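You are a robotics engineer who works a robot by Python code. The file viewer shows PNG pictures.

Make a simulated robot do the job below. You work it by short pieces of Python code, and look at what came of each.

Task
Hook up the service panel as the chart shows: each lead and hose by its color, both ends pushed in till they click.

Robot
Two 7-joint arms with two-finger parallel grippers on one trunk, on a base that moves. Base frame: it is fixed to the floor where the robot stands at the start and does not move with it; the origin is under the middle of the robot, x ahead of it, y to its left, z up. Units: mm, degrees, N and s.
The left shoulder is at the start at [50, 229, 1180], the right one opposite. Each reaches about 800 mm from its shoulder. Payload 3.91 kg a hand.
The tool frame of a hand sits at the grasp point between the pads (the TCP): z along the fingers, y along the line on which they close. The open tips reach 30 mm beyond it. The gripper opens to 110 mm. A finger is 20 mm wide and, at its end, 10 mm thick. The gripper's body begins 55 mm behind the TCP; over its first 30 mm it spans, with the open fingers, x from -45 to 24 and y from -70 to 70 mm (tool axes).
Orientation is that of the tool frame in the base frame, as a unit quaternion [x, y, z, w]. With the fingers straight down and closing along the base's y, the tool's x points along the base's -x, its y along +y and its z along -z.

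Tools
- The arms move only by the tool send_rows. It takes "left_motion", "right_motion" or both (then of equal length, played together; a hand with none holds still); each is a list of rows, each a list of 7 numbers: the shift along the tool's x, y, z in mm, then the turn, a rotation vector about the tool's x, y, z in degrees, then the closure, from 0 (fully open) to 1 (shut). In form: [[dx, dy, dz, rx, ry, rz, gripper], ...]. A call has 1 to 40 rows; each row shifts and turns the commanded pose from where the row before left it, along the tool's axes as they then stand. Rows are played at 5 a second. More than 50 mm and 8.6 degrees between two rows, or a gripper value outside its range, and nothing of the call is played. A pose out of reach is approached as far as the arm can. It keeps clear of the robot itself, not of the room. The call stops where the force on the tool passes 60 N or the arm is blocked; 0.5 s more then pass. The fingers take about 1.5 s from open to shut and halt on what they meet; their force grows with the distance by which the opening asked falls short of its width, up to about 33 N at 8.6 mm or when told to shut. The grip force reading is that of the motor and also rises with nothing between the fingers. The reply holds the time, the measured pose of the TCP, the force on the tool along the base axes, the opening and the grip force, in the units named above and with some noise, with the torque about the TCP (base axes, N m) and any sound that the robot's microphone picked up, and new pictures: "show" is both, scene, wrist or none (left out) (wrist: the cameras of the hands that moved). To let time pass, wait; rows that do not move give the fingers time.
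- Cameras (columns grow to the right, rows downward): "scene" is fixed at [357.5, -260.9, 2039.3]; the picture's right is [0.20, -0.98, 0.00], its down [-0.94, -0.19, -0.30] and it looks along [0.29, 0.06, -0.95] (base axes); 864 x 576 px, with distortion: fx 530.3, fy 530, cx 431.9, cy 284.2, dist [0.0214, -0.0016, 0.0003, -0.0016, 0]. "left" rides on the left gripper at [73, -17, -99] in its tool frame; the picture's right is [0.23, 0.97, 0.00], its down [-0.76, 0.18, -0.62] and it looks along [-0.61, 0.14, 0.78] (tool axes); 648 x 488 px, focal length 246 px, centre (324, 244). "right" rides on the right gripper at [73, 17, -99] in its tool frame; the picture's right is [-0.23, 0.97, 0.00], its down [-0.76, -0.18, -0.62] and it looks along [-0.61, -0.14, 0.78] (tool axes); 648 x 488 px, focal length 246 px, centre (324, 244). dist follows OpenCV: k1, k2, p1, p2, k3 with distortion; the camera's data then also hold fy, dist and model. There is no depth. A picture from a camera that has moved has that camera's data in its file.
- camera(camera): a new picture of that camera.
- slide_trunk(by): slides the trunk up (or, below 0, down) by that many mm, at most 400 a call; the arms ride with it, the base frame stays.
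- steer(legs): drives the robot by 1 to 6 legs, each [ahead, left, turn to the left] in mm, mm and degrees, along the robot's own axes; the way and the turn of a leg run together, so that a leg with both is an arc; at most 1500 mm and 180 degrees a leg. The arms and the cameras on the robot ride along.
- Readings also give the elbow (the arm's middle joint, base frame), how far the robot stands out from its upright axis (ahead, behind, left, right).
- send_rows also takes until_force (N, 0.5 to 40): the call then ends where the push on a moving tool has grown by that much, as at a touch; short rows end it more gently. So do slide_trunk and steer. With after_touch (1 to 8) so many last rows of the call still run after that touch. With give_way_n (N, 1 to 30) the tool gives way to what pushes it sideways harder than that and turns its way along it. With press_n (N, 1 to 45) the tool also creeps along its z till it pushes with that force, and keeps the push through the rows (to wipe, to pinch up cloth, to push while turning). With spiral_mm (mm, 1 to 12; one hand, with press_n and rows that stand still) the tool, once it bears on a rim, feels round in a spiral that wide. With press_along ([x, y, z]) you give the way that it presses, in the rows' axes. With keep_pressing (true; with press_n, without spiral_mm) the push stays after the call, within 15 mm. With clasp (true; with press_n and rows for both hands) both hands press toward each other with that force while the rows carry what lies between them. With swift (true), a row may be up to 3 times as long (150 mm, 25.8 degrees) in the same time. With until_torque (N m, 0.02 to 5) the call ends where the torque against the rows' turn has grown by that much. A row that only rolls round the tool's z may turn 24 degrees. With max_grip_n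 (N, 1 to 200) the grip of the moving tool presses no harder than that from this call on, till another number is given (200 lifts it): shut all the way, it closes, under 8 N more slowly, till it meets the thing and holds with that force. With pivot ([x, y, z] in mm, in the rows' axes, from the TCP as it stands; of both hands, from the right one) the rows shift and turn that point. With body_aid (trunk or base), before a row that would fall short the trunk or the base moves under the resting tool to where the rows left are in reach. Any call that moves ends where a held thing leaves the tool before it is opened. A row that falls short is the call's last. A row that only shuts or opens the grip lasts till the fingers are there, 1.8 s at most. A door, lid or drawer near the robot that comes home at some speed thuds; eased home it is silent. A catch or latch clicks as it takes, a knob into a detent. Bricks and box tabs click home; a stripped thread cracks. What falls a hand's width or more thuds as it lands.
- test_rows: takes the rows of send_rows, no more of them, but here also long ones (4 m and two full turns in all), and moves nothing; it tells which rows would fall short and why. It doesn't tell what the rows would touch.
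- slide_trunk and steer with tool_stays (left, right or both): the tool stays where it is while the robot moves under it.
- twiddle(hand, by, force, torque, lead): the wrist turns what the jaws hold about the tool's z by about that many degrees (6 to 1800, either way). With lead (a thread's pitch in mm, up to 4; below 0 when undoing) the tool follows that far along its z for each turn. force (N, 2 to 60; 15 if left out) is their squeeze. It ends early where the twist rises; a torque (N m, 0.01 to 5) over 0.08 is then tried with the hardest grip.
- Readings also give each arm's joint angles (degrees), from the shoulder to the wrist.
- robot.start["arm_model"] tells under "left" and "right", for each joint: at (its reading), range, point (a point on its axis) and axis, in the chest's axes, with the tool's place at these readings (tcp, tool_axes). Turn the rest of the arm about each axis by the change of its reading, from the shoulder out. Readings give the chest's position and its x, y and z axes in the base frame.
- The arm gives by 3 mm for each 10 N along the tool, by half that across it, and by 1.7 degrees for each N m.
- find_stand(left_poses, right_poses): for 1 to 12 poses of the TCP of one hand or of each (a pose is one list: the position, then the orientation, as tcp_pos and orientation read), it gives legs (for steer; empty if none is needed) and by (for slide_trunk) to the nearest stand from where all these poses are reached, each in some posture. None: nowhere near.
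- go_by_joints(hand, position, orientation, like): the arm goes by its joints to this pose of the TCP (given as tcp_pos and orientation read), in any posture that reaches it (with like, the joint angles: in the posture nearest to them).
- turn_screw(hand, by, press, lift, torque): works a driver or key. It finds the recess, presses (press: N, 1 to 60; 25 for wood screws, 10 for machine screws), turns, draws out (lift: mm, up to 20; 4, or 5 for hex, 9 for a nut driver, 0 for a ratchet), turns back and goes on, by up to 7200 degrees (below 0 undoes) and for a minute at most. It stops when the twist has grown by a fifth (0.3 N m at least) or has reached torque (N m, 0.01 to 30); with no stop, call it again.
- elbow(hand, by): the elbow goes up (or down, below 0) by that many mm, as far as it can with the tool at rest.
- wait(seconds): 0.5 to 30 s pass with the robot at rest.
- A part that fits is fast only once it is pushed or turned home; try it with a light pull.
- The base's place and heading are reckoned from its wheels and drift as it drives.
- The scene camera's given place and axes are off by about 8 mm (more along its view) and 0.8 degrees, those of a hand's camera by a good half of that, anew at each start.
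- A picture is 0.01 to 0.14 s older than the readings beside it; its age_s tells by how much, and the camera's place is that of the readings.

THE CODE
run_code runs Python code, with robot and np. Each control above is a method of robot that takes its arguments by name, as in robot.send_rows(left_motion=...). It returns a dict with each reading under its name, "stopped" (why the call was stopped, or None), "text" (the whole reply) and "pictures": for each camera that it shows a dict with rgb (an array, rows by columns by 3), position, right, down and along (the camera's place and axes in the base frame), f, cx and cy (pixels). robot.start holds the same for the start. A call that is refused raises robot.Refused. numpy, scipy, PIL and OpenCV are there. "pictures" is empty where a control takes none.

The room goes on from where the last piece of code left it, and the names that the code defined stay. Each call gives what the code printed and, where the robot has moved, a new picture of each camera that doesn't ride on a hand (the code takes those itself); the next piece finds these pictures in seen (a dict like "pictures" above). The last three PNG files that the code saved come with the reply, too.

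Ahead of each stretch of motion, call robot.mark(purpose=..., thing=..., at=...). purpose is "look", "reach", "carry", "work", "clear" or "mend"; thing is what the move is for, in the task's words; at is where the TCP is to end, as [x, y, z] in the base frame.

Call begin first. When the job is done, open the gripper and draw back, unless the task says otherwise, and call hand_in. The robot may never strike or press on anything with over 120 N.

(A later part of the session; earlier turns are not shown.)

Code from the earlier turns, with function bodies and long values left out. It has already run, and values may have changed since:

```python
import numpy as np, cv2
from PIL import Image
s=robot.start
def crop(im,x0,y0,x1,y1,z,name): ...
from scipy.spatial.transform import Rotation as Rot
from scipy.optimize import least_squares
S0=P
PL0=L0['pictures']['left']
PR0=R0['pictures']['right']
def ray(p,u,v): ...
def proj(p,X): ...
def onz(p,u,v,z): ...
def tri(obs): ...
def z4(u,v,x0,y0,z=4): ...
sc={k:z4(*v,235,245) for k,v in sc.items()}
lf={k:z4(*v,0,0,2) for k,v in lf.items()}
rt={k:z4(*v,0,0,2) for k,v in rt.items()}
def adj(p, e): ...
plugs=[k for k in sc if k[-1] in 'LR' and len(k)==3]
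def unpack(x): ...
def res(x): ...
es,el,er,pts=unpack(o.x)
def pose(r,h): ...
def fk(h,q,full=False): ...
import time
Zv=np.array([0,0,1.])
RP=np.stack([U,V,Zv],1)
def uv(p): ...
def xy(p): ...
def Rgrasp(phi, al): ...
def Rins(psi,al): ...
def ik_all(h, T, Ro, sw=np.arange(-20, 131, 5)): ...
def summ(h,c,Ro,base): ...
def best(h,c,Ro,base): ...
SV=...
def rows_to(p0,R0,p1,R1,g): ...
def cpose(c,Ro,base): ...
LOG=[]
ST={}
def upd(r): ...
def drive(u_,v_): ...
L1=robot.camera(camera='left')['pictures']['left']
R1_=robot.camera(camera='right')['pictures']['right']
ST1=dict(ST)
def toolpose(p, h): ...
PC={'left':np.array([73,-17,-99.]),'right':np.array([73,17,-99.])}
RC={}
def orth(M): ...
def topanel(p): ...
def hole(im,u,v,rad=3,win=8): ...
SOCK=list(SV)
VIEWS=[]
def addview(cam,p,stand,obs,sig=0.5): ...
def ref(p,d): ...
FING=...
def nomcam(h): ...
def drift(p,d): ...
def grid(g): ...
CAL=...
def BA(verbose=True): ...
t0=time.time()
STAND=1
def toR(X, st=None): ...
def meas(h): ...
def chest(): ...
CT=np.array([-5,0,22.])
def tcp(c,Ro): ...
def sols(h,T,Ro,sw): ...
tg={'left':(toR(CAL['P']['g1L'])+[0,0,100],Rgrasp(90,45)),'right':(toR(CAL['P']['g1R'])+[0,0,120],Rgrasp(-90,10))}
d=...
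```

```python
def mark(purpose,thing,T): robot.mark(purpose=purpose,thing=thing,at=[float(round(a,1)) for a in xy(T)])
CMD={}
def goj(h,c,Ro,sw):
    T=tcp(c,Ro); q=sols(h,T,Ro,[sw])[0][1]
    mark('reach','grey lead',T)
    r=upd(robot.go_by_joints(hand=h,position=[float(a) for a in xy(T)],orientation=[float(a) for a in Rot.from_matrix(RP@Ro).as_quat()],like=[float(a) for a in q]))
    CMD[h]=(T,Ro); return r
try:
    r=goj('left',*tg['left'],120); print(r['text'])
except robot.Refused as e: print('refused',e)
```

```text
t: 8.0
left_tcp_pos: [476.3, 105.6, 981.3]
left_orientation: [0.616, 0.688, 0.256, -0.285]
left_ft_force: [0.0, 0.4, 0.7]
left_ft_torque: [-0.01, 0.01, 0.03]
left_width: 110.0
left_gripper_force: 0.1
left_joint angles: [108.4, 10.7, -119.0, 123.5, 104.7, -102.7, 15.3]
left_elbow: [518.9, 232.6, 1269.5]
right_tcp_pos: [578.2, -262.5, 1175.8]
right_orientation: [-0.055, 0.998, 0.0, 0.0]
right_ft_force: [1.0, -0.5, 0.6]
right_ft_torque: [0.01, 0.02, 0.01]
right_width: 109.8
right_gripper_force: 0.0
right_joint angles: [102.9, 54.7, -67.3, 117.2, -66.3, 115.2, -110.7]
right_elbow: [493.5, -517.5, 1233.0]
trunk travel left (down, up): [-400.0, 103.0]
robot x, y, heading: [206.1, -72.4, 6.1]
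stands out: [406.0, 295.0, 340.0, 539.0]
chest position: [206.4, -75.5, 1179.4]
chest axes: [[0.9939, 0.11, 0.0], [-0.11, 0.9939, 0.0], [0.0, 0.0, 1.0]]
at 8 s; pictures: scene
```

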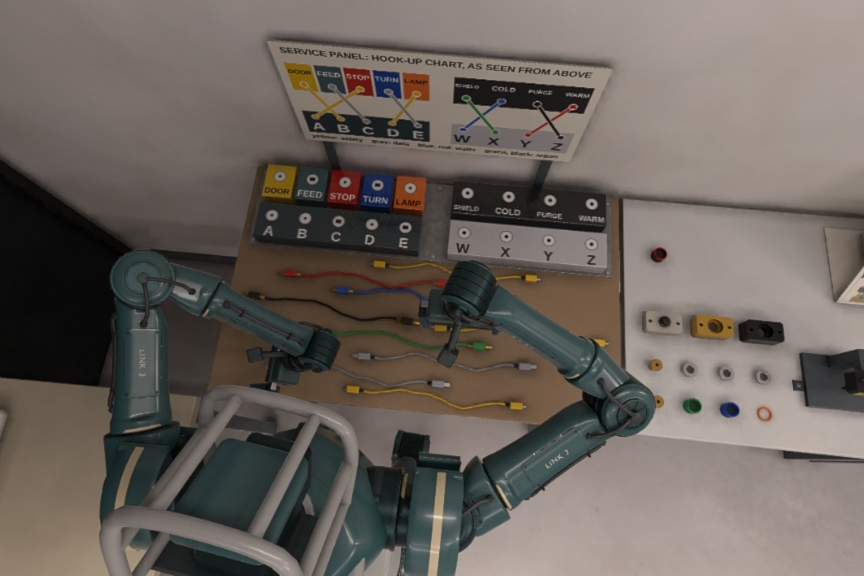

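```python
tg['right']=(toR(CAL['P']['g1R'])+[0,0,100],Rgrasp(-90,12))
try:
    r=goj('right',*tg['right'],100); print(r['text'])
except robot.Refused as e: print('refused',e)
def cam(h): return robot.camera(camera=h)['pictures'][h]
L2=cam('left');R2=cam('right')
crop(L2['rgb'],0,0,648,488,2,'a.png'); crop(R2['rgb'],0,0,648,488,2,'b.png')
def dpose(A,B): return np.r_[A[0]-B[0],Rot.from_matrix(A[1]@B[1].T).as_rotvec(degrees=True)]
for h,p in(('left',L2),('right',R2)):
    print(h,'meas-cmd',dpose(meas(h),CMD[h]),'cam-cmd',dpose(toolpose(topanel(p),h),CMD[h]))
```

```text
t: 13.2
left_tcp_pos: [476.5, 105.6, 981.1]
left_orientation: [0.616, 0.689, 0.255, -0.285]
left_ft_force: [0.4, -0.1, 0.1]
left_ft_torque: [-0.03, -0.04, 0.0]
left_width: 110.0
left_gripper_force: 0.2
left_joint angles: [108.1, 10.6, -119.3, 123.3, 104.3, -102.5, 15.4]
left_elbow: [521.6, 228.7, 1268.8]
right_tcp_pos: [511.8, -239.5, 984.5]
right_orientation: [0.741, -0.663, 0.079, 0.071]
right_ft_force: [-0.7, 0.0, -0.1]
right_ft_torque: [-0.02, 0.02, 0.01]
right_width: 109.8
right_gripper_force: 0.0
right_joint angles: [99.0, 49.8, -102.4, 140.0, 89.4, -94.3, -0.5]
right_elbow: [518.5, -497.0, 1211.8]
trunk travel left (down, up): [-400.0, 103.0]
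robot x, y, heading: [206.1, -72.4, 6.1]
stands out: [407.0, 295.0, 339.0, 517.0]
chest position: [206.1, -76.7, 1182.0]
chest axes: [[0.9939, 0.11, -0.0001], [-0.11, 0.9939, -0.0001], [0.0001, 0.0001, 1.0]]
left meas-cmd [ 1.93 -1.77  0.24 -0.04 -0.02  0.2 ] cam-cmd [ 1.55 -0.62 -0.43  0.12 -0.06  0.05]
right meas-cmd [ 0.93 -0.31  0.23 -0.19  0.03  0.16] cam-cmd [ 1.16  0.53 -0.76 -0.08  0.02  0.28]
at 13 s; pictures: scene, a.png, b.png
```

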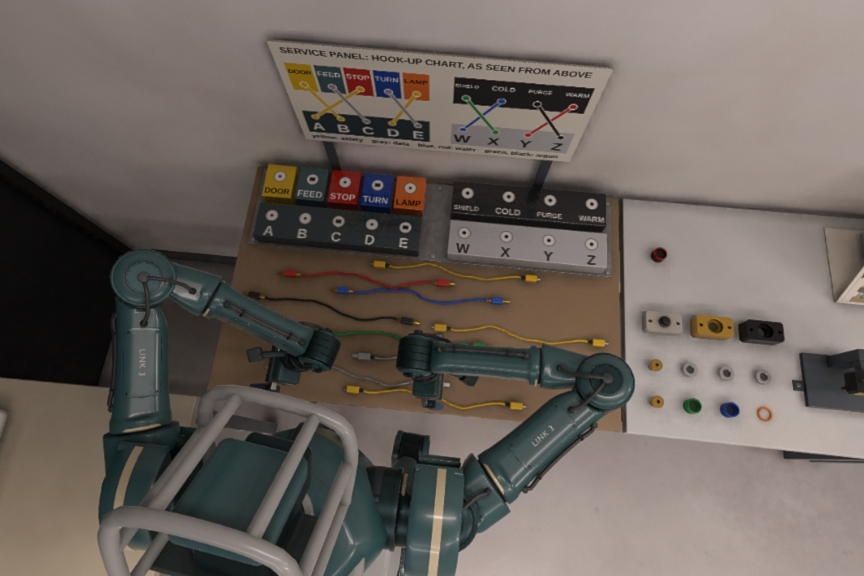

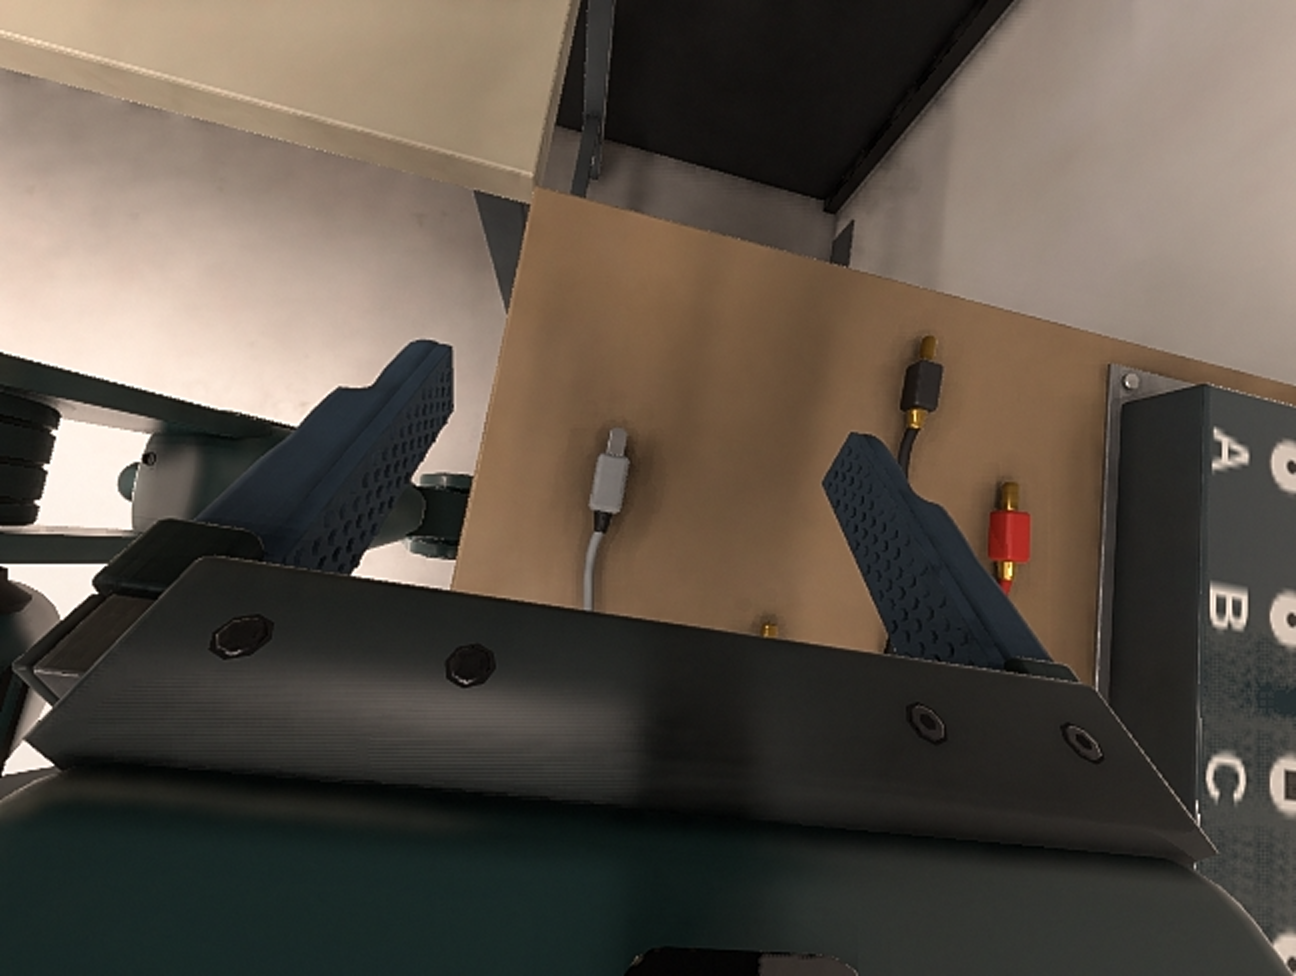

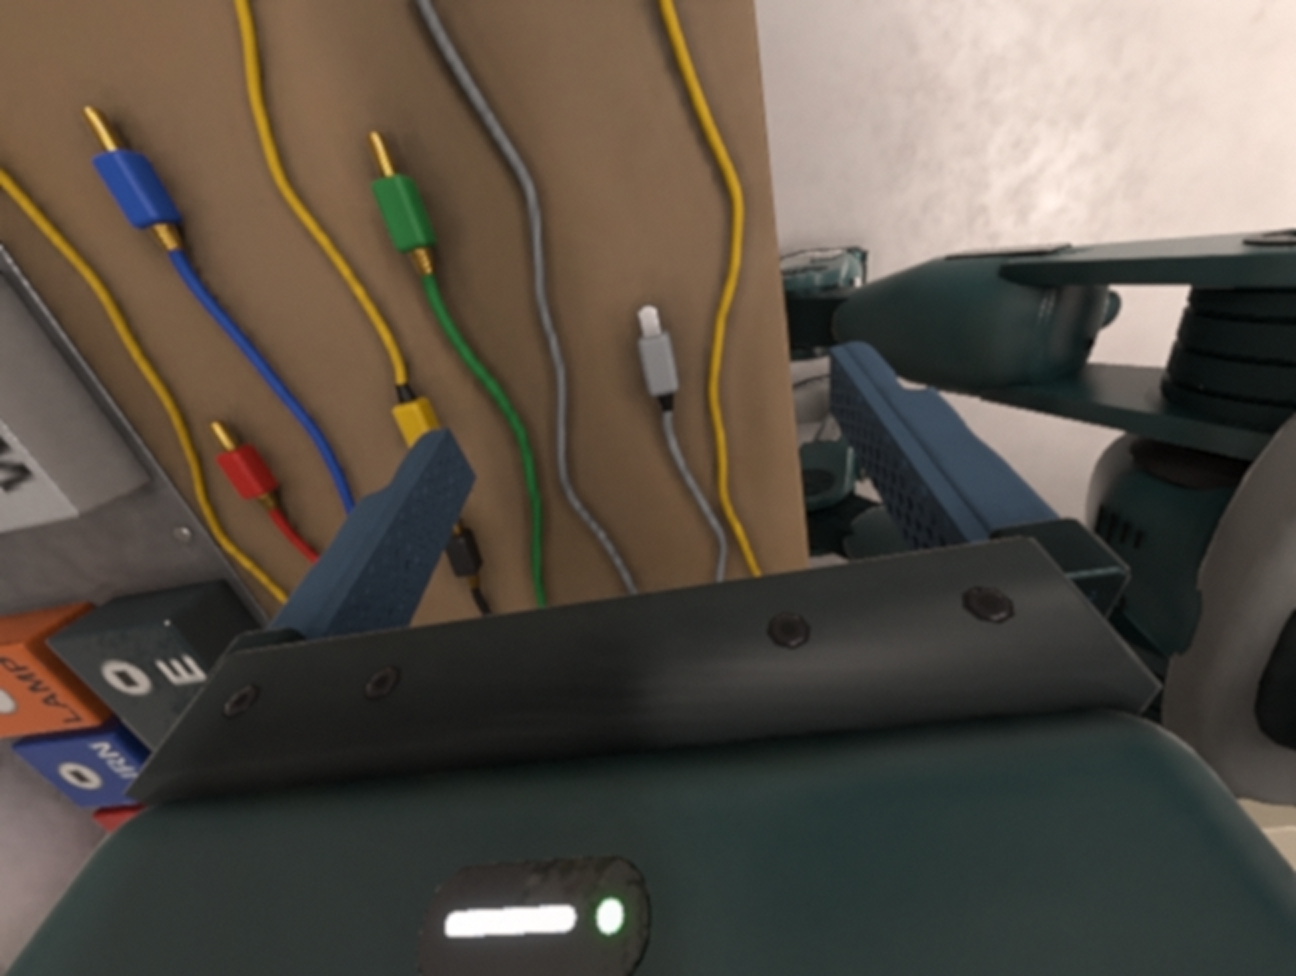

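```python
d={k:z4(*v,0,0,2) for k,v in {'g1L':(609,483.5),'bkL':(923,385),'rdL':(1010,536)}.items()}
addview('left',L2,1,ref(L2,d))
d={k:z4(*v,0,0,2) for k,v in {'g1R':(659,366),'grR':(404,212),'blR':(136,187),'rdR':(248,472),'bkR':(463,553),'E':(126,678),'TURN':(79,776)}.items()}
addview('right',R2,1,ref(R2,d))
BA(2)
print({k:np.round(v,1).tolist() for k,v in CAL['P'].items() if k[:2]=='g1'})
def cal(p,h):
    # calibrated camera in the reckoned panel frame
    q=adj(topanel(p),CAL[h]); q['cx']=q['cx']+CAL['cc'][0]; q['cy']=q['cy']+CAL['cc'][1]; return q
def ortho(q,c,half=(30,40),res=8,grid_=10,e1=(0,-1,0),e2=(-1,0,0)):
    # picture right = e1, down = e2, about point c
    w,hh=int(2*half[1]*res),int(2*half[0]*res)
    a=(np.arange(w)+.5)/res-half[1]; b=(np.arange(hh)+.5)/res-half[0]; A,B=np.meshgrid(a,b)
    X=np.asarray(c,float)+A.reshape(-1,1)*np.array(e1)+B.reshape(-1,1)*np.array(e2)
    m=proj(q,X).reshape(hh,w,2).astype(np.float32)
    im=cv2.remap(q['rgb'],m[...,0],m[...,1],cv2.INTER_CUBIC)
    if grid_:
        for x in np.arange(-100,101,grid_):
            for y in np.arange(-100,101,grid_):
                cv2.circle(im,(int((x+half[1])*res),int((y+half[0])*res)),2 if x or y else 4,(0,255,255) if x or y else (255,0,255),-1)
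    return im
ims=[ortho(cal(L2,'left'),toR(CAL['P']['g1L'])),ortho(cal(R2,'right'),toR(CAL['P']['g1R']))]
ims2=[ortho(cal(L2,'left'),toR(CAL['P']['rdL'])),ortho(cal(R2,'right'),toR(CAL['P']['grR']))]
Image.fromarray(np.vstack([np.hstack(ims),np.hstack(ims2)])).save('a.png')
```

```text
5 left rms 0.17 [ 0.11 -0.   -0.02 -0.    0.01  0.  ] {}
6 right rms 0.43 [-0.14  0.09 -0.31  0.01 -0.   -0.05] {'rdR': [-1.3, 0.0]}
left fingers [ 0.02  0.76 -0.47  0.49 -0.02 -0.66 -0.01 -0.25]
right fingers [-0.1  -0.32  0.84  0.55 -0.04  0.22 -0.08 -0.75]
scene [-0.64 -4.33 -6.31  0.55 -0.2  -0.37]
left [-1.7  -2.17  8.16  0.11 -0.11 -0.  ]
right [ 3.24 -1.24  2.23 -0.03  0.05 -0.2 ]
g [830.98 136.98   0.16  79.65 457.9   99.4  104.33 895.31 895.32 895.29 894.77 104.38]
dr {0: array([-0., -0., -0.]), 1: array([-0.18, -0.53,  0.04])}
fg [-0.65  0.66 -0.25]
cc [-0.34 -0.19]
plug z 859.848522727691
{'g1L': [481.1, 67.6, 860.2], 'g1R': [480.1, -293.2, 860.2]}
at 13 s; pictures: a.png
```

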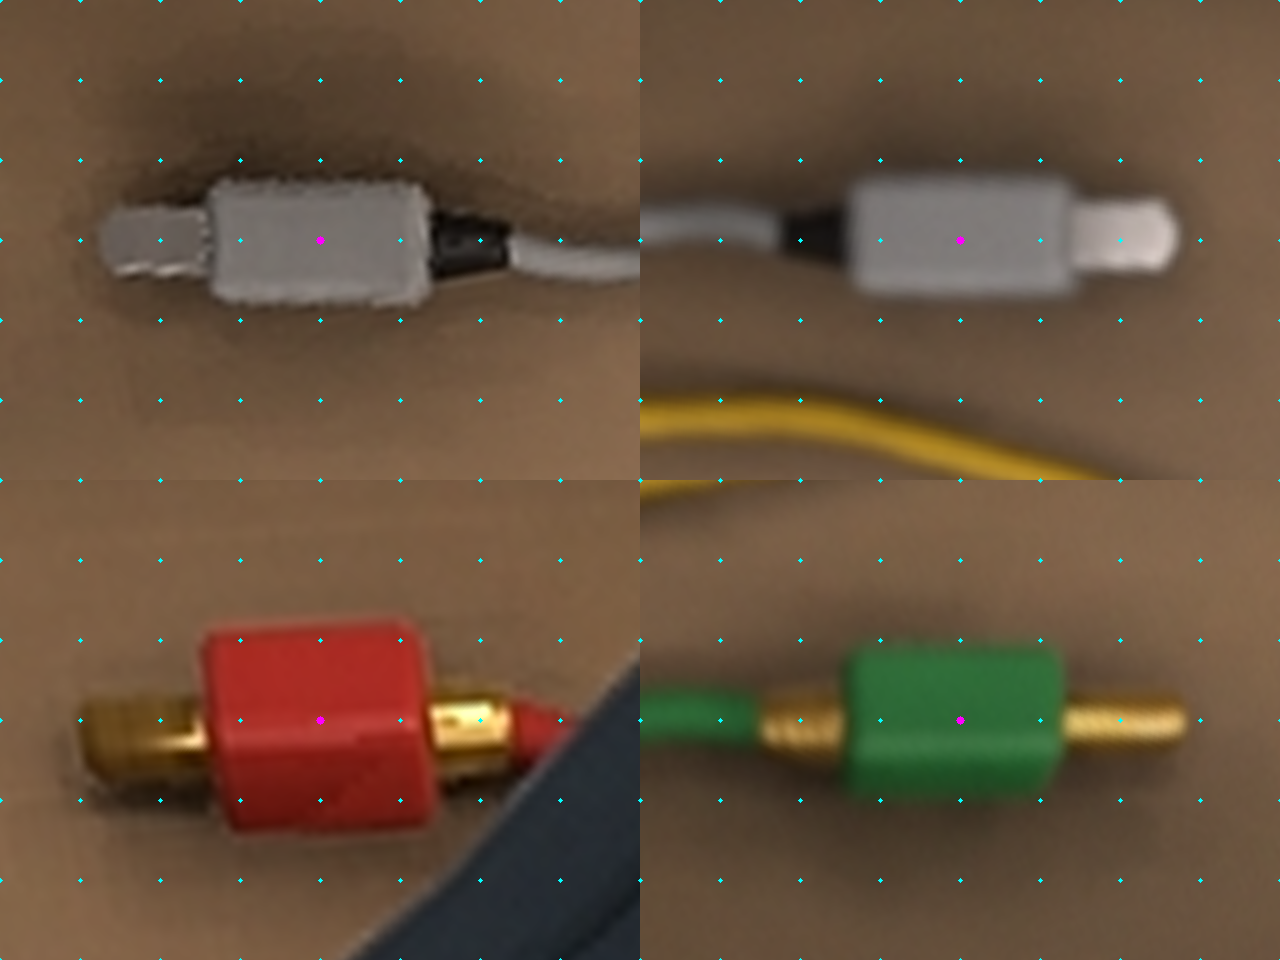

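```python
from scipy.spatial.transform import Slerp
from scipy.interpolate import PchipInterpolator
def CTof(al,s_front=10.0,axis_h=5.6):
    a=np.radians(al); t=np.array([np.cos(a),0,np.sin(a)]); up=np.array([np.sin(a),0,-np.cos(a)])
    s_low=s_front-20*np.cos(a)
    return np.array([-10,0,30.])-s_low*t+axis_h*up
AL=45; CT=CTof(AL); print(CT)
GR={'left':0.,'right':0.}
def gw(w): return float(np.clip(1-w/110,0,1))
def curve(h,wps):
    # wps: list of (c,R) for the plug point; returns function of s in 0..1
    T0,R0=CMD[h]; C=[T0+R0@CT]+[np.asarray(w[0],float) for w in wps]; Rs=[R0]+[w[1] for w in wps]
    rot=Rot.from_matrix(np.array(Rs))
    seg=[max(np.linalg.norm(C[i+1]-C[i]),4.0*np.degrees((rot[i].inv()*rot[i+1]).magnitude()),1e-3) for i in range(len(wps))]
    kn=np.r_[0,np.cumsum(seg)]/sum(seg)
    if len(wps[0])>2: kn=np.r_[0,[w[2] for w in wps]]
    f=PchipInterpolator(kn,np.array(C)); sl=Slerp(kn,rot)
    def F(s_):
        s_=float(np.clip(s_,0,1)); Rm=sl(s_).as_matrix(); return f(s_)-Rm@CT,Rm
    return F
def build(W,G=None,vmax=36,wmax=7.6,nmin=2,gat=0):
    G=G or {}; Fs={h:curve(h,W[h]) for h in W}
    for n in range(nmin,41):
        w=np.minimum(1,np.minimum(np.arange(n)+.8,n-np.arange(n)-.3)/2.0); ss=np.r_[0,np.cumsum(w)]/w.sum(); ok=True; out={}
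        for h in W:
            Ps=[Fs[h](a) for a in ss]; rows=[]
            for i in range(n):
                r=rows_to(*Ps[i],*Ps[i+1],G.get(h,GR[h]) if i>=gat else GR[h])[0]; rows.append([float(a) for a in r])
                if np.linalg.norm(r[:3])>vmax or np.linalg.norm(r[3:6])>wmax: ok=False;break
            if not ok: break
            out[h]=(rows,Ps)
        if ok: return out
    raise Exception('too long')
def brief(r,hs=('left','right')):
    print('t',r.get('t'),'stopped:',r['stopped'],{k:v for k,v in r.items() if not k.startswith(('left_','right_','chest','trunk','robot','stands')) and k not in('t','stopped','text','pictures')})
    for h in hs: print(' ',h,'c',meas(h)[0]+meas(h)[1]@CT,'err',dpose(meas(h),CMD[h]),'F',uv(r[h+'_ft_force']),'w',r[h+'_width'],'g',r[h+'_gripper_force'],'q',np.round(r[h+'_joint angles']).astype(int))
def move(W,G=None,test=True,dry=False,**kw):
    bk={k:kw.pop(k) for k in('vmax','wmax','nmin','gat') if k in kw}
    out=build(W,G,**bk); args={h+'_motion':out[h][0] for h in out}
    if test:
        tr=robot.test_rows(**args)
        if 'fall short' in tr['text'] and 'no row' not in tr['text'] or dry:
            print('TEST',len(list(args.values())[0]),tr['text'])
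            if dry: return out
            raise Exception('short')
    r=upd(robot.send_rows(**args,**kw))
    for h in out:
        CMD[h]=out[h][1][-1]; GR[h]=out[h][0][-1][6]
    brief(r,list(out))
    if r['stopped']:
        for h in out: CMD[h]=meas(h)
    return r
def look(h,sync=True):
    p=cam(h); T=toolpose(topanel(p),h); print(' ',h,'cam-cmd',dpose(T,CMD[h]))
    if sync: CMD[h]=T
    return p
CMD['left']=toolpose(topanel(L2),'left')
c=toR(CAL['P']['g1L'])+[0,0,16]; Rg=Rgrasp(90,AL)
move({'left':[(c,Rg)]},{'left':gw(32)},nmin=6,dry=True)
```

```text
[-3.11  0.   28.97]
TEST 6 every row is in reach
at 13 s; pictures: scene
```

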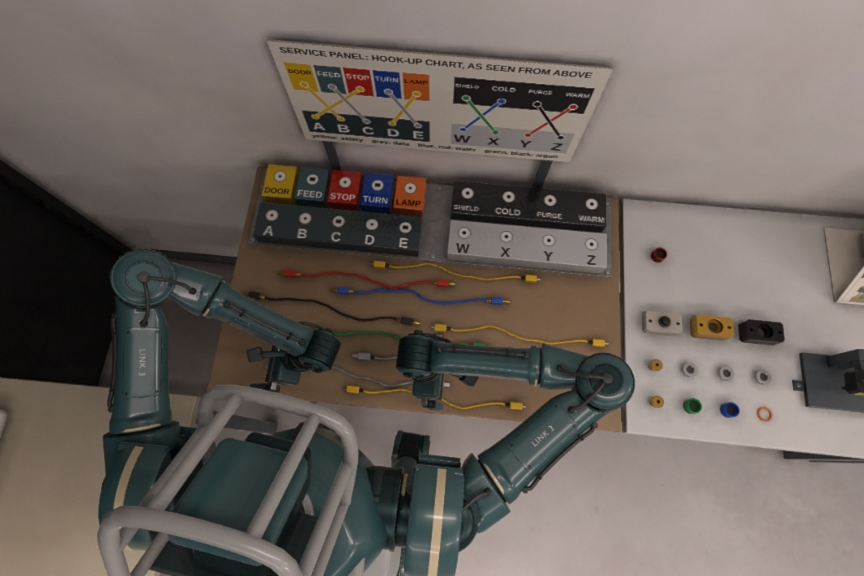

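```python
mark('reach','grey lead, left plug',tcp(toR(CAL['P']['g1L']),Rg))
r=move({'left':[(c,Rg)]},{'left':gw(32)},nmin=6)
L3=look('left')
crop(L3['rgb'],220,150,420,310,6,'a.png')
Image.fromarray(ortho(cal(L3,'left'),toR(CAL['P']['g1L']),res=10)).save('b.png')
```

```text
t 14.6 stopped: None {"left joints allow a turn about the tool's z of": [190.0, -150.0]}
  left c [479.37  69.43 875.94] err [-2.15  1.17 -0.15 -0.23 -0.12  0.06] F [-0.48 -0.75  0.9 ] w 32.0 g 0.0 q [  97    6 -127  118   95  -97   19]
  left cam-cmd [-2.33 -0.62  0.5  -0.12 -0.05  0.11]
at 15 s; pictures: scene, a.png, b.png
```

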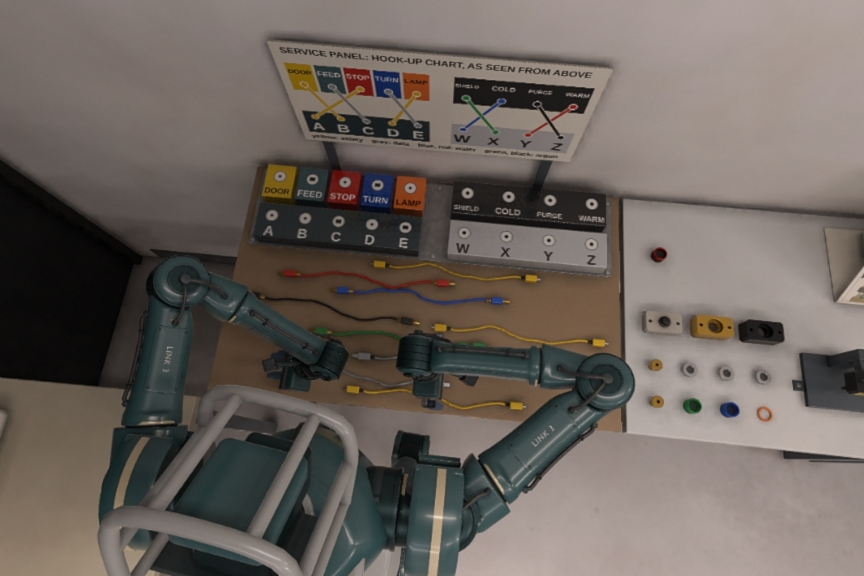

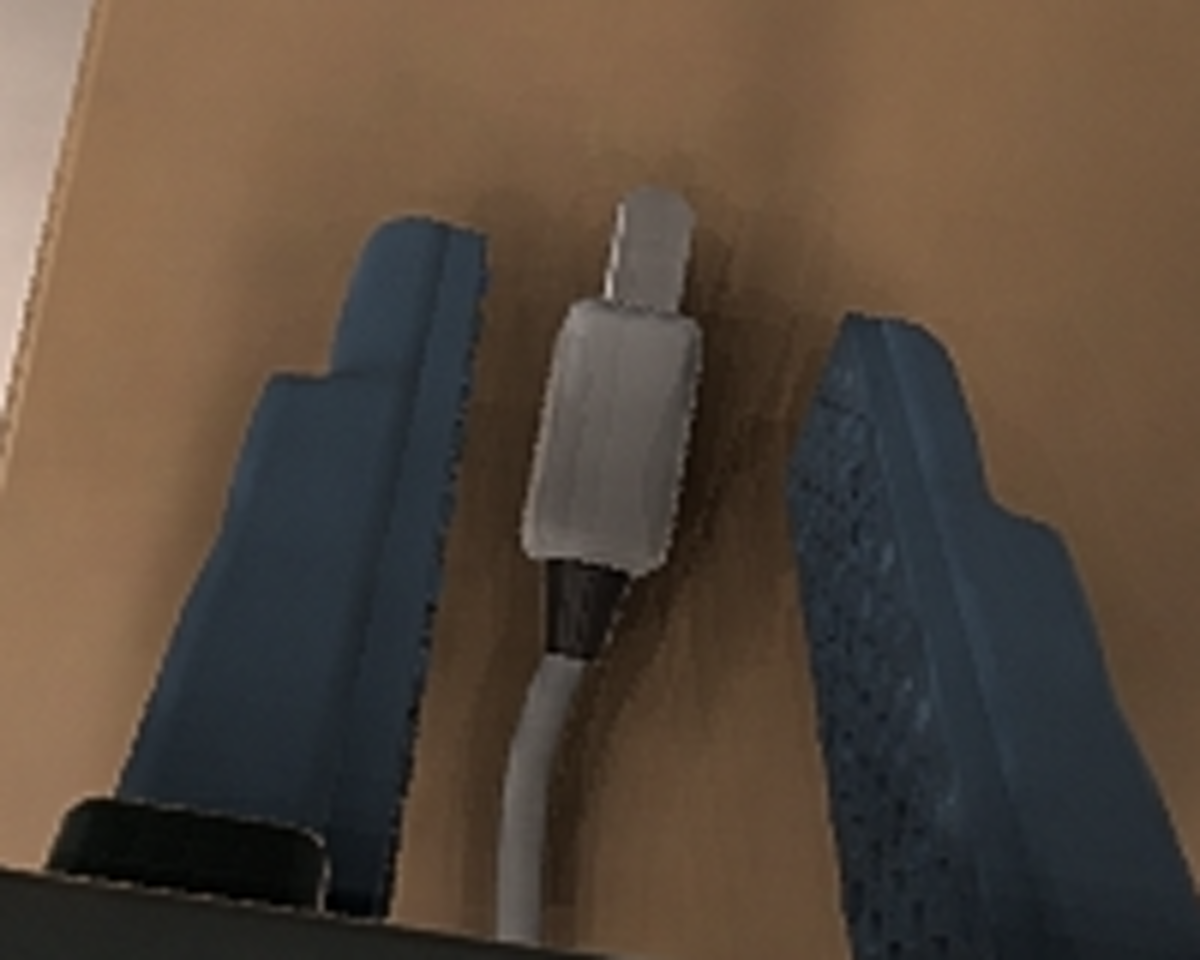

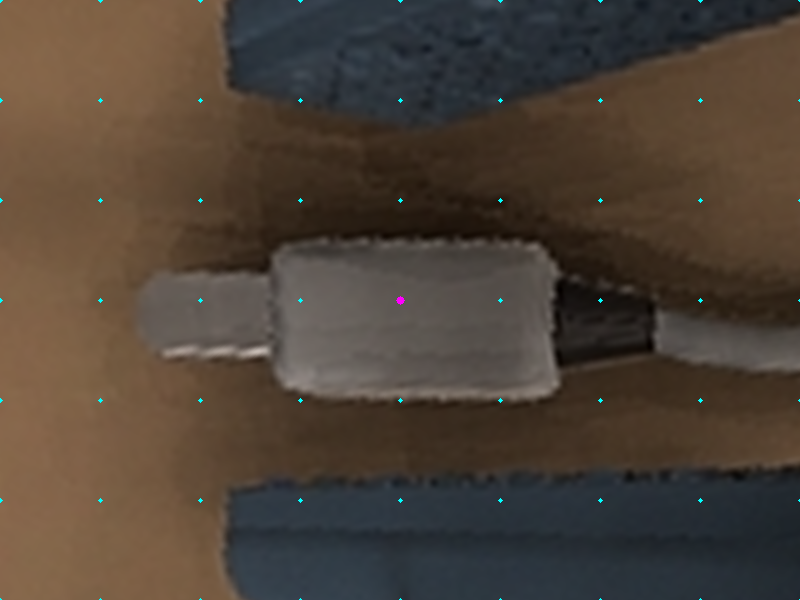

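```python
K2=toolpose(topanel(L2),'left'); C2=(tg['left'][0]-tg['left'][1]@[-5,0,22],tg['left'][1]); TG=(tcp(c,Rg),Rg)
C3=(C2[0]+C2[1]@K2[1].T@(TG[0]-K2[0]),C2[1]@K2[1].T@TG[1])
def fuse(Ps,w):
    return sum(a*p[0] for a,p in zip(w,Ps)),orth(sum(a*p[1] for a,p in zip(w,Ps)))
def setpose(p,h,T):
    q=dict(p); q['position']=xy(T[0]+T[1]@PC[h]); q['right'],q['down'],q['along']=(RP@T[1]@RC[h]).T; return q
def m_of(st,h):
    t,Rm=pose(st,h); return uv(t),RP.T@Rm
VIEWS[5]['p']=topanel(setpose(L2,'left',fuse([C2,K2,m_of(LOG[-2],'left')],[.5,.25,.25])))
VIEWS[6]['p']=topanel(setpose(R2,'right',fuse([CMD['right'],toolpose(topanel(R2),'right'),meas('right')],[.5,.25,.25])))
L3=setpose(L3,'left',fuse([C3,CMD['left'],meas('left')],[.5,.25,.25])); CMD['left']=C3
addview('left',L3,1,{'g1L':(*z4(612,436,220,150,6),0.4)})
FING['left']+=[((10,-16,30),z4(487,235,220,150,6)),((10,16,30),z4(846,313,220,150,6)),((-10,16,30),z4(788,470,220,150,6))]
BA(3)
print({k:np.round(toR(v),1).tolist() for k,v in CAL['P'].items() if k[:2]=='g1'})
q=cal(L3,'left')
for z in(858,860,862): print(onz(q,*z4(612,436,220,150,6),z),onz(q,*z4(657,188,220,150,6),z),onz(q,*z4(570,658,220,150,6),z))
print(CMD['left'][0]+CMD['left'][1]@CT)
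```

```text
5 left rms 0.16 [-0.03  0.05 -0.04 -0.    0.    0.  ] {}
6 right rms 0.45 [-0.09  0.17 -0.11  0.01  0.03 -0.11] {'rdR': [-1.3, 0.0]}
7 left rms 0.17 [ 0.38 -0.08 -0.    0.    0.01  0.  ] {}
left fingers [ 0.11  0.67 -0.41  0.24 -0.09 -0.7   0.01 -0.43 -0.04  0.17 -0.06 -0.13 -0.24  0.61]
right fingers [-0.16 -0.42  0.7   0.39  0.11  0.31  0.02 -0.79]
scene [-0.29 -4.26 -6.91  0.58 -0.2  -0.39]
left [-1.75 -2.03  7.79  0.15 -0.08 -0.02]
right [ 3.14 -1.16  2.05  0.01  0.11 -0.25]
g [831.12 137.3    0.18  79.71 458.16  99.45 104.46 895.36 895.3  895.29 894.72 104.45]
dr {0: array([-0., -0., -0.]), 1: array([ 0.29, -0.08,  0.03])}
fg [-0.67  0.82 -0.17]
cc [-0.23 -0.29]
plug z 859.9512130524615
{'g1L': [480.2, 67.8, 860.3], 'g1R': [479.7, -292.9, 860.5]}
[479.97  68.06 858.  ] [480.33  96.37 858.  ] [479.49  43.72 858.  ]
[479.73  67.64 860.  ] [480.08  95.58 860.  ] [479.26  43.61 860.  ]
[479.5   67.21 862.  ] [479.84  94.79 862.  ] [479.03  43.5  862.  ]
[479.83  68.74 876.57]
at 15 s; pictures: none, as the robot has not moved
```

```python
def cpos(h): return CMD[h][0]+CMD[h][1]@CT
def steps(h,pts_,Ro=None,g=None):
    # explicit rows through plug-point positions
    Ro=CMD[h][1] if Ro is None else Ro; Ps=[CMD[h]]+[(tcp(p,Ro),Ro) for p in pts_]
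    gs=g if isinstance(g,list) else [GR[h] if g is None else g]*len(pts_)
    return [[float(a) for a in rows_to(*Ps[i],*Ps[i+1],gs[i])[0]] for i in range(len(pts_))],Ps
def look(h):
    p=cam(h); K=toolpose(topanel(p),h); print(' ',h,'cam-cmd',dpose(K,CMD[h]),'meas-cmd',dpose(meas(h),CMD[h])[:3])
    q=setpose(p,h,fuse([CMD[h],K,meas(h)],[.4,.3,.3])); q['K']=K; q['C']=CMD[h]; q['M']=meas(h); return q
Rg=Rgrasp(89.2,AL)
rows,Ps=steps('left',[[479.8,67.7,z] for z in (872,867,863.5,861.5,860.5,859.7,858.9,858.1,857.3,856.5,855.7)],Rg)
r=upd(robot.send_rows(left_motion=rows,until_force=2.5)); print(r['text'])
print(meas('left')[0]+meas('left')[1]@CT)
```

```text
t: 17.1
left_tcp_pos: [470.7, 100.0, 878.6]
left_orientation: [0.621, 0.683, 0.259, -0.284]
left_ft_force: [-0.5, 0.5, 2.4]
left_ft_torque: [0.04, 0.06, 0.03]
left_width: 32.0
left_gripper_force: 0.1
left_joint angles: [94.4, 4.4, -128.8, 115.3, 92.2, -96.2, 18.7]
left_elbow: [541.3, 198.5, 1192.7]
right_tcp_pos: [512.0, -239.4, 984.4]
right_orientation: [0.741, -0.663, 0.078, 0.071]
right_ft_force: [0.0, 0.9, 1.3]
right_ft_torque: [-0.02, 0.0, 0.03]
right_width: 109.8
right_gripper_force: 0.0
right_joint angles: [98.9, 49.8, -102.4, 140.0, 89.4, -94.2, -0.5]
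right_elbow: [518.5, -497.0, 1211.8]
left joints allow a turn about the tool's z of: [190.0, -150.0]
trunk travel left (down, up): [-400.0, 103.0]
robot x, y, heading: [206.1, -72.4, 6.1]
stands out: [417.0, 295.0, 307.0, 517.0]
chest position: [206.0, -76.8, 1182.1]
chest axes: [[0.9939, 0.11, 0.0], [-0.11, 0.9939, 0.0], [0.0, 0.0, 1.0]]
[479.02  66.95 855.98]
at 17 s; pictures: scene
```

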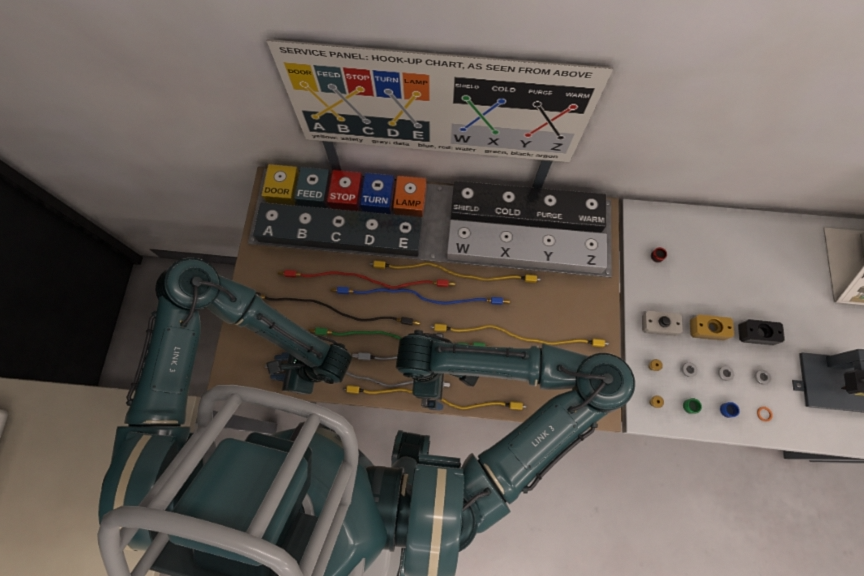

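```python
CMD['left']=Ps[-1]
L4=look('left')
mark('reach','grey lead, left plug',tcp([479.8,67.7,857.2],Rg))
rows,Ps=steps('left',[[479.8,67.7,857.2]]*2,Rg,[gw(28),1.0])
r=upd(robot.send_rows(left_motion=rows)); CMD['left']=Ps[-1]; GR['left']=1.0; brief(r,['left'])
L5=look('left')
Image.fromarray(np.hstack([cv2.resize(p['rgb'][160:290,260:390],None,fx=5,fy=5,interpolation=cv2.INTER_CUBIC) for p in(L4,L5)])).save('a.png')
Image.fromarray(np.hstack([ortho(cal(p,'left'),[479.8,67.7,858.5],half=(20,35),res=9) for p in(L4,L5)])).save('b.png')
```

```text
left cam-cmd [ 0.2  -0.9   1.24  0.28 -0.18  0.05] meas-cmd [-0.8  -0.84  0.22]
t 17.8 stopped: None {"left joints allow a turn about the tool's z of": [190.0, -150.0]}
  left c [480.51  67.89 857.48] err [ 0.71  0.1   0.22  0.21 -0.13  0.17] F [-0.57  0.26  0.4 ] w 13.9 g 32.6 q [  94    4 -129  115   92  -96   19]
  left cam-cmd [ 1.36 -0.44 -0.39  0.22 -0.15  0.15] meas-cmd [0.71 0.1  0.22]
at 18 s; pictures: scene, a.png, b.png
```

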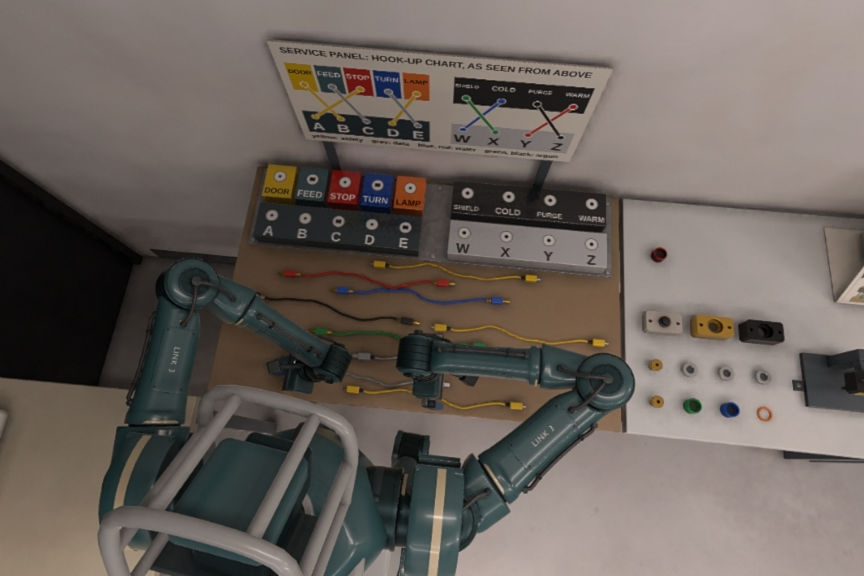

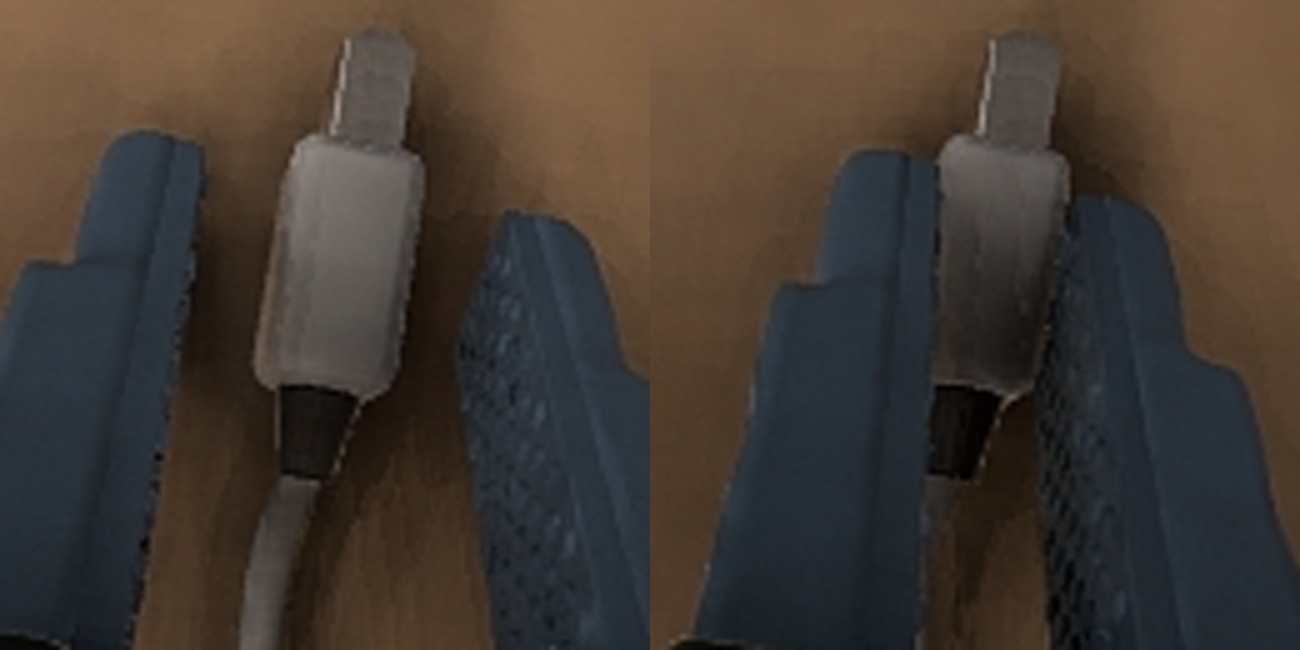

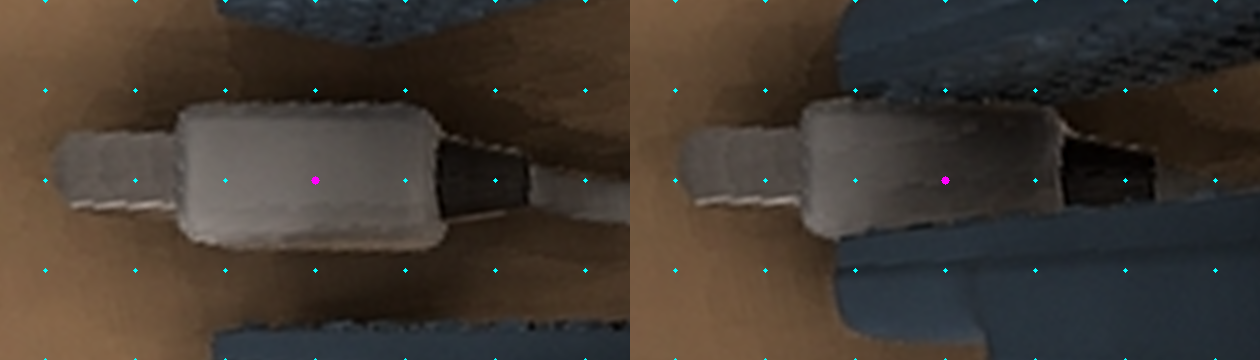

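```python
cR=toR(CAL['P']['g1R']); cR[2]=857.2; RgR=Rgrasp(-89,AL)
mark('reach','grey lead, right plug',tcp(cR,RgR))
W={'left':[([479.8,50,885],Rgrasp(89.2,10))],'right':[(cR+[0,0,16],RgR)]}
r=move(W,{'right':gw(30)},nmin=6)
R3=look('right'); L6=look('left')
Image.fromarray(np.hstack([cv2.resize(R3['rgb'][160:300,260:400],None,fx=4.5,fy=4.5,interpolation=cv2.INTER_CUBIC),cv2.resize(L6['rgb'][160:300,260:400],None,fx=4.5,fy=4.5,interpolation=cv2.INTER_CUBIC)])).save('a.png')
Image.fromarray(ortho(cal(R3,'right'),cR+[0,0,1.3],half=(25,40),res=9)).save('b.png')
```

```text
t 19.7 stopped: None {"left joints allow a turn about the tool's z of": [180.0, -160.0], "right joints allow a turn about the tool's z of": [150.0, -190.0]}
  left c [479.97  48.28 884.14] err [ 0.13 -1.79 -0.87  0.14 -0.07 -0.04] F [0.02 0.2  0.  ] w 13.9 g 33.3 q [ 102   32 -122  134   81  -75   10]
  right c [ 478.99 -292.77  873.2 ] err [-0.82  0.24 -0.08 -0.26 -0.25  0.01] F [ 0.12  0.19 -0.8 ] w 29.9 g 0.1 q [  92   14 -126  121   87 -102   18]
  right cam-cmd [-1.07  1.05 -1.69 -0.22 -0.16  0.03] meas-cmd [-0.82  0.24 -0.08]
  left cam-cmd [ 0.77 -0.28 -0.43  0.   -0.04  0.04] meas-cmd [ 0.13 -1.79 -0.87]
at 20 s; pictures: scene, a.png, b.png
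```

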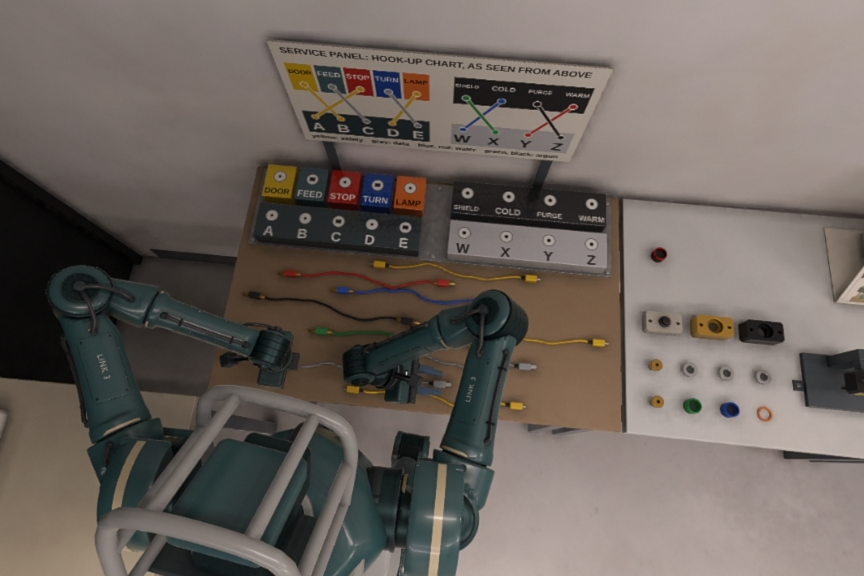

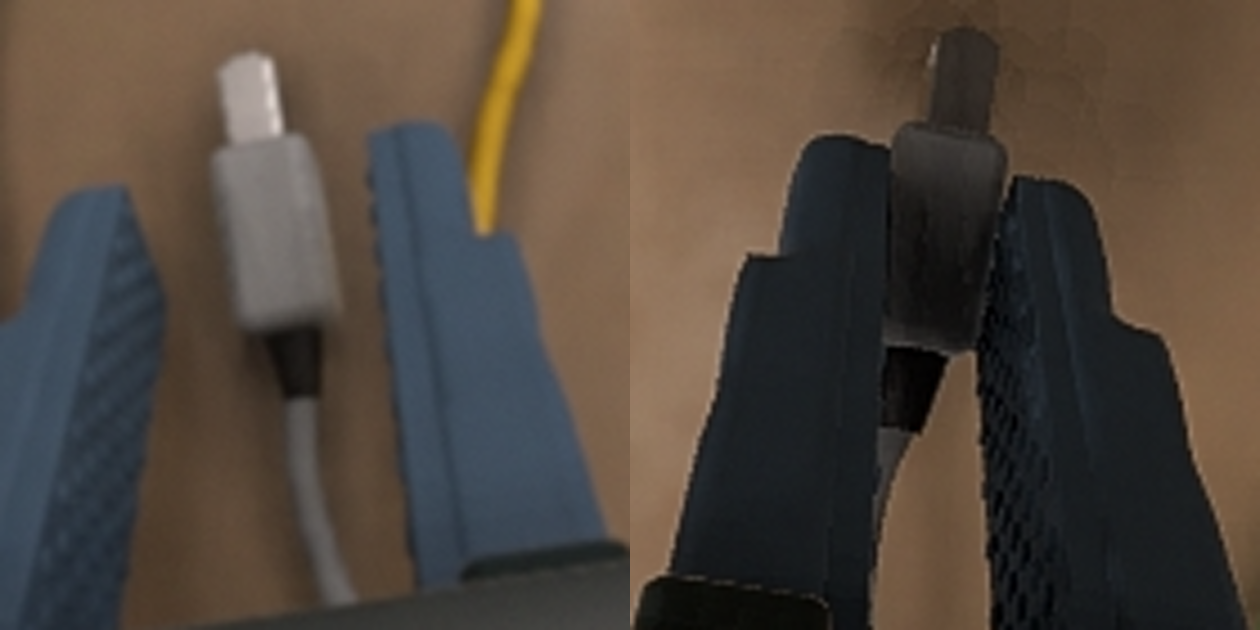

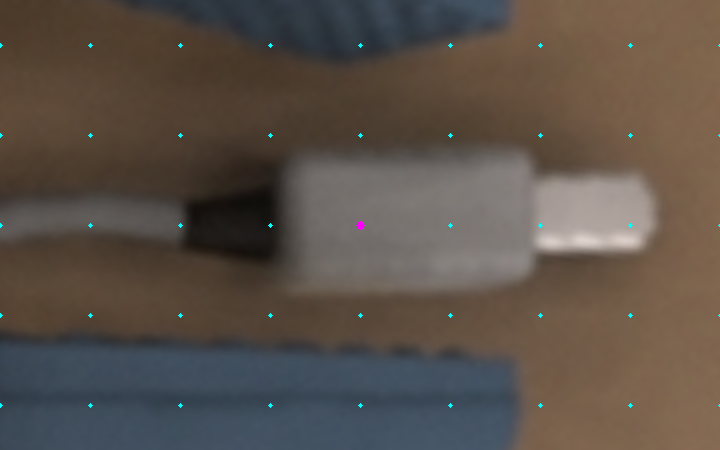

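```python
FING['right']+=[((10,15,30),z4(369,133,260,160,4.5)),((10,-15,30),z4(127,186,260,160,4.5)),((-10,-15,30),z4(166,297,260,160,4.5))]
cR=cR+[0.7,-4.5,0]; RgR=Rgrasp(-88.5,AL)
mark('reach','grey lead, right plug',tcp(cR,RgR))
rows,Ps=steps('right',[[cR[0],cR[1],z] for z in (869,864,860.5,858.5,857.5,856.7,856,855.4)],RgR)
r=upd(robot.send_rows(right_motion=rows,until_force=2.5)); CMD['right']=Ps[-1]; brief(r,['right']); print(r['right_ft_torque'])
R4=look('right')
```

```text
t 21.6 stopped: None {"right joints allow a turn about the tool's z of": [150.0, -190.0]}
  right c [ 481.83 -298.73  855.25] err [ 1.31 -1.28 -0.18 -0.1  -0.16  0.18] F [-0.2  -0.88  0.2 ] w 29.9 g 0.1 q [  91   14 -128  120   84 -101   18]
[0.01, 0.02, 0.0]
  right cam-cmd [ 0.68 -1.21 -0.71 -0.11 -0.19  0.07] meas-cmd [ 1.31 -1.28 -0.18]
at 22 s; pictures: scene
```

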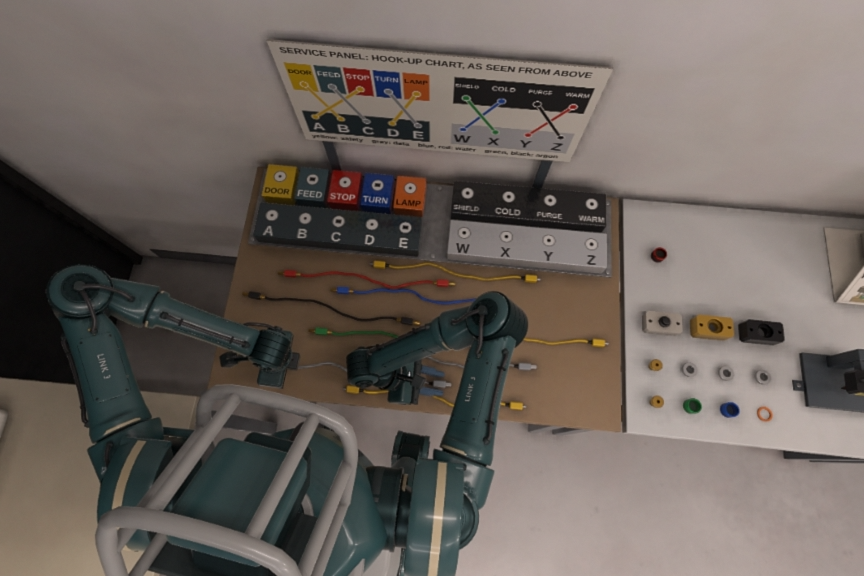

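```python
rows,Ps=steps('right',[[cR[0],cR[1],z] for z in (854.8,854.2,853.6,853.0,852.4,851.8)],RgR)
r=upd(robot.send_rows(right_motion=rows,until_force=2.5)); CMD['right']=Ps[-1]; brief(r,['right']); print(r['right_ft_torque'])
R4=look('right')
```

```text
t 22.6 stopped: stopped in row 3 (right hand): the force on the tool changed by as much as was asked; the commanded pose now lies on the row's line, as far along as the tool got {"right joints allow a turn about the tool's z of": [150.0, -190.0], 'stopped in row 3 (right hand)': "the force on the tool changed by as much as was asked; the commanded pose now lies on the row's line, as far along as the tool got"}
  right c [ 481.66 -298.75  855.27] err [ 1.21 -1.26  3.42 -0.18 -0.14 -0.  ] F [-0.4   0.04  0.6 ] w 29.9 g 0.1 q [  91   14 -128  120   84 -101   18]
[0.02, -0.02, 0.0]
  right cam-cmd [ 0.66 -1.08  2.98 -0.1  -0.18  0.08] meas-cmd [ 1.21 -1.26  3.42]
at 23 s; pictures: scene
```

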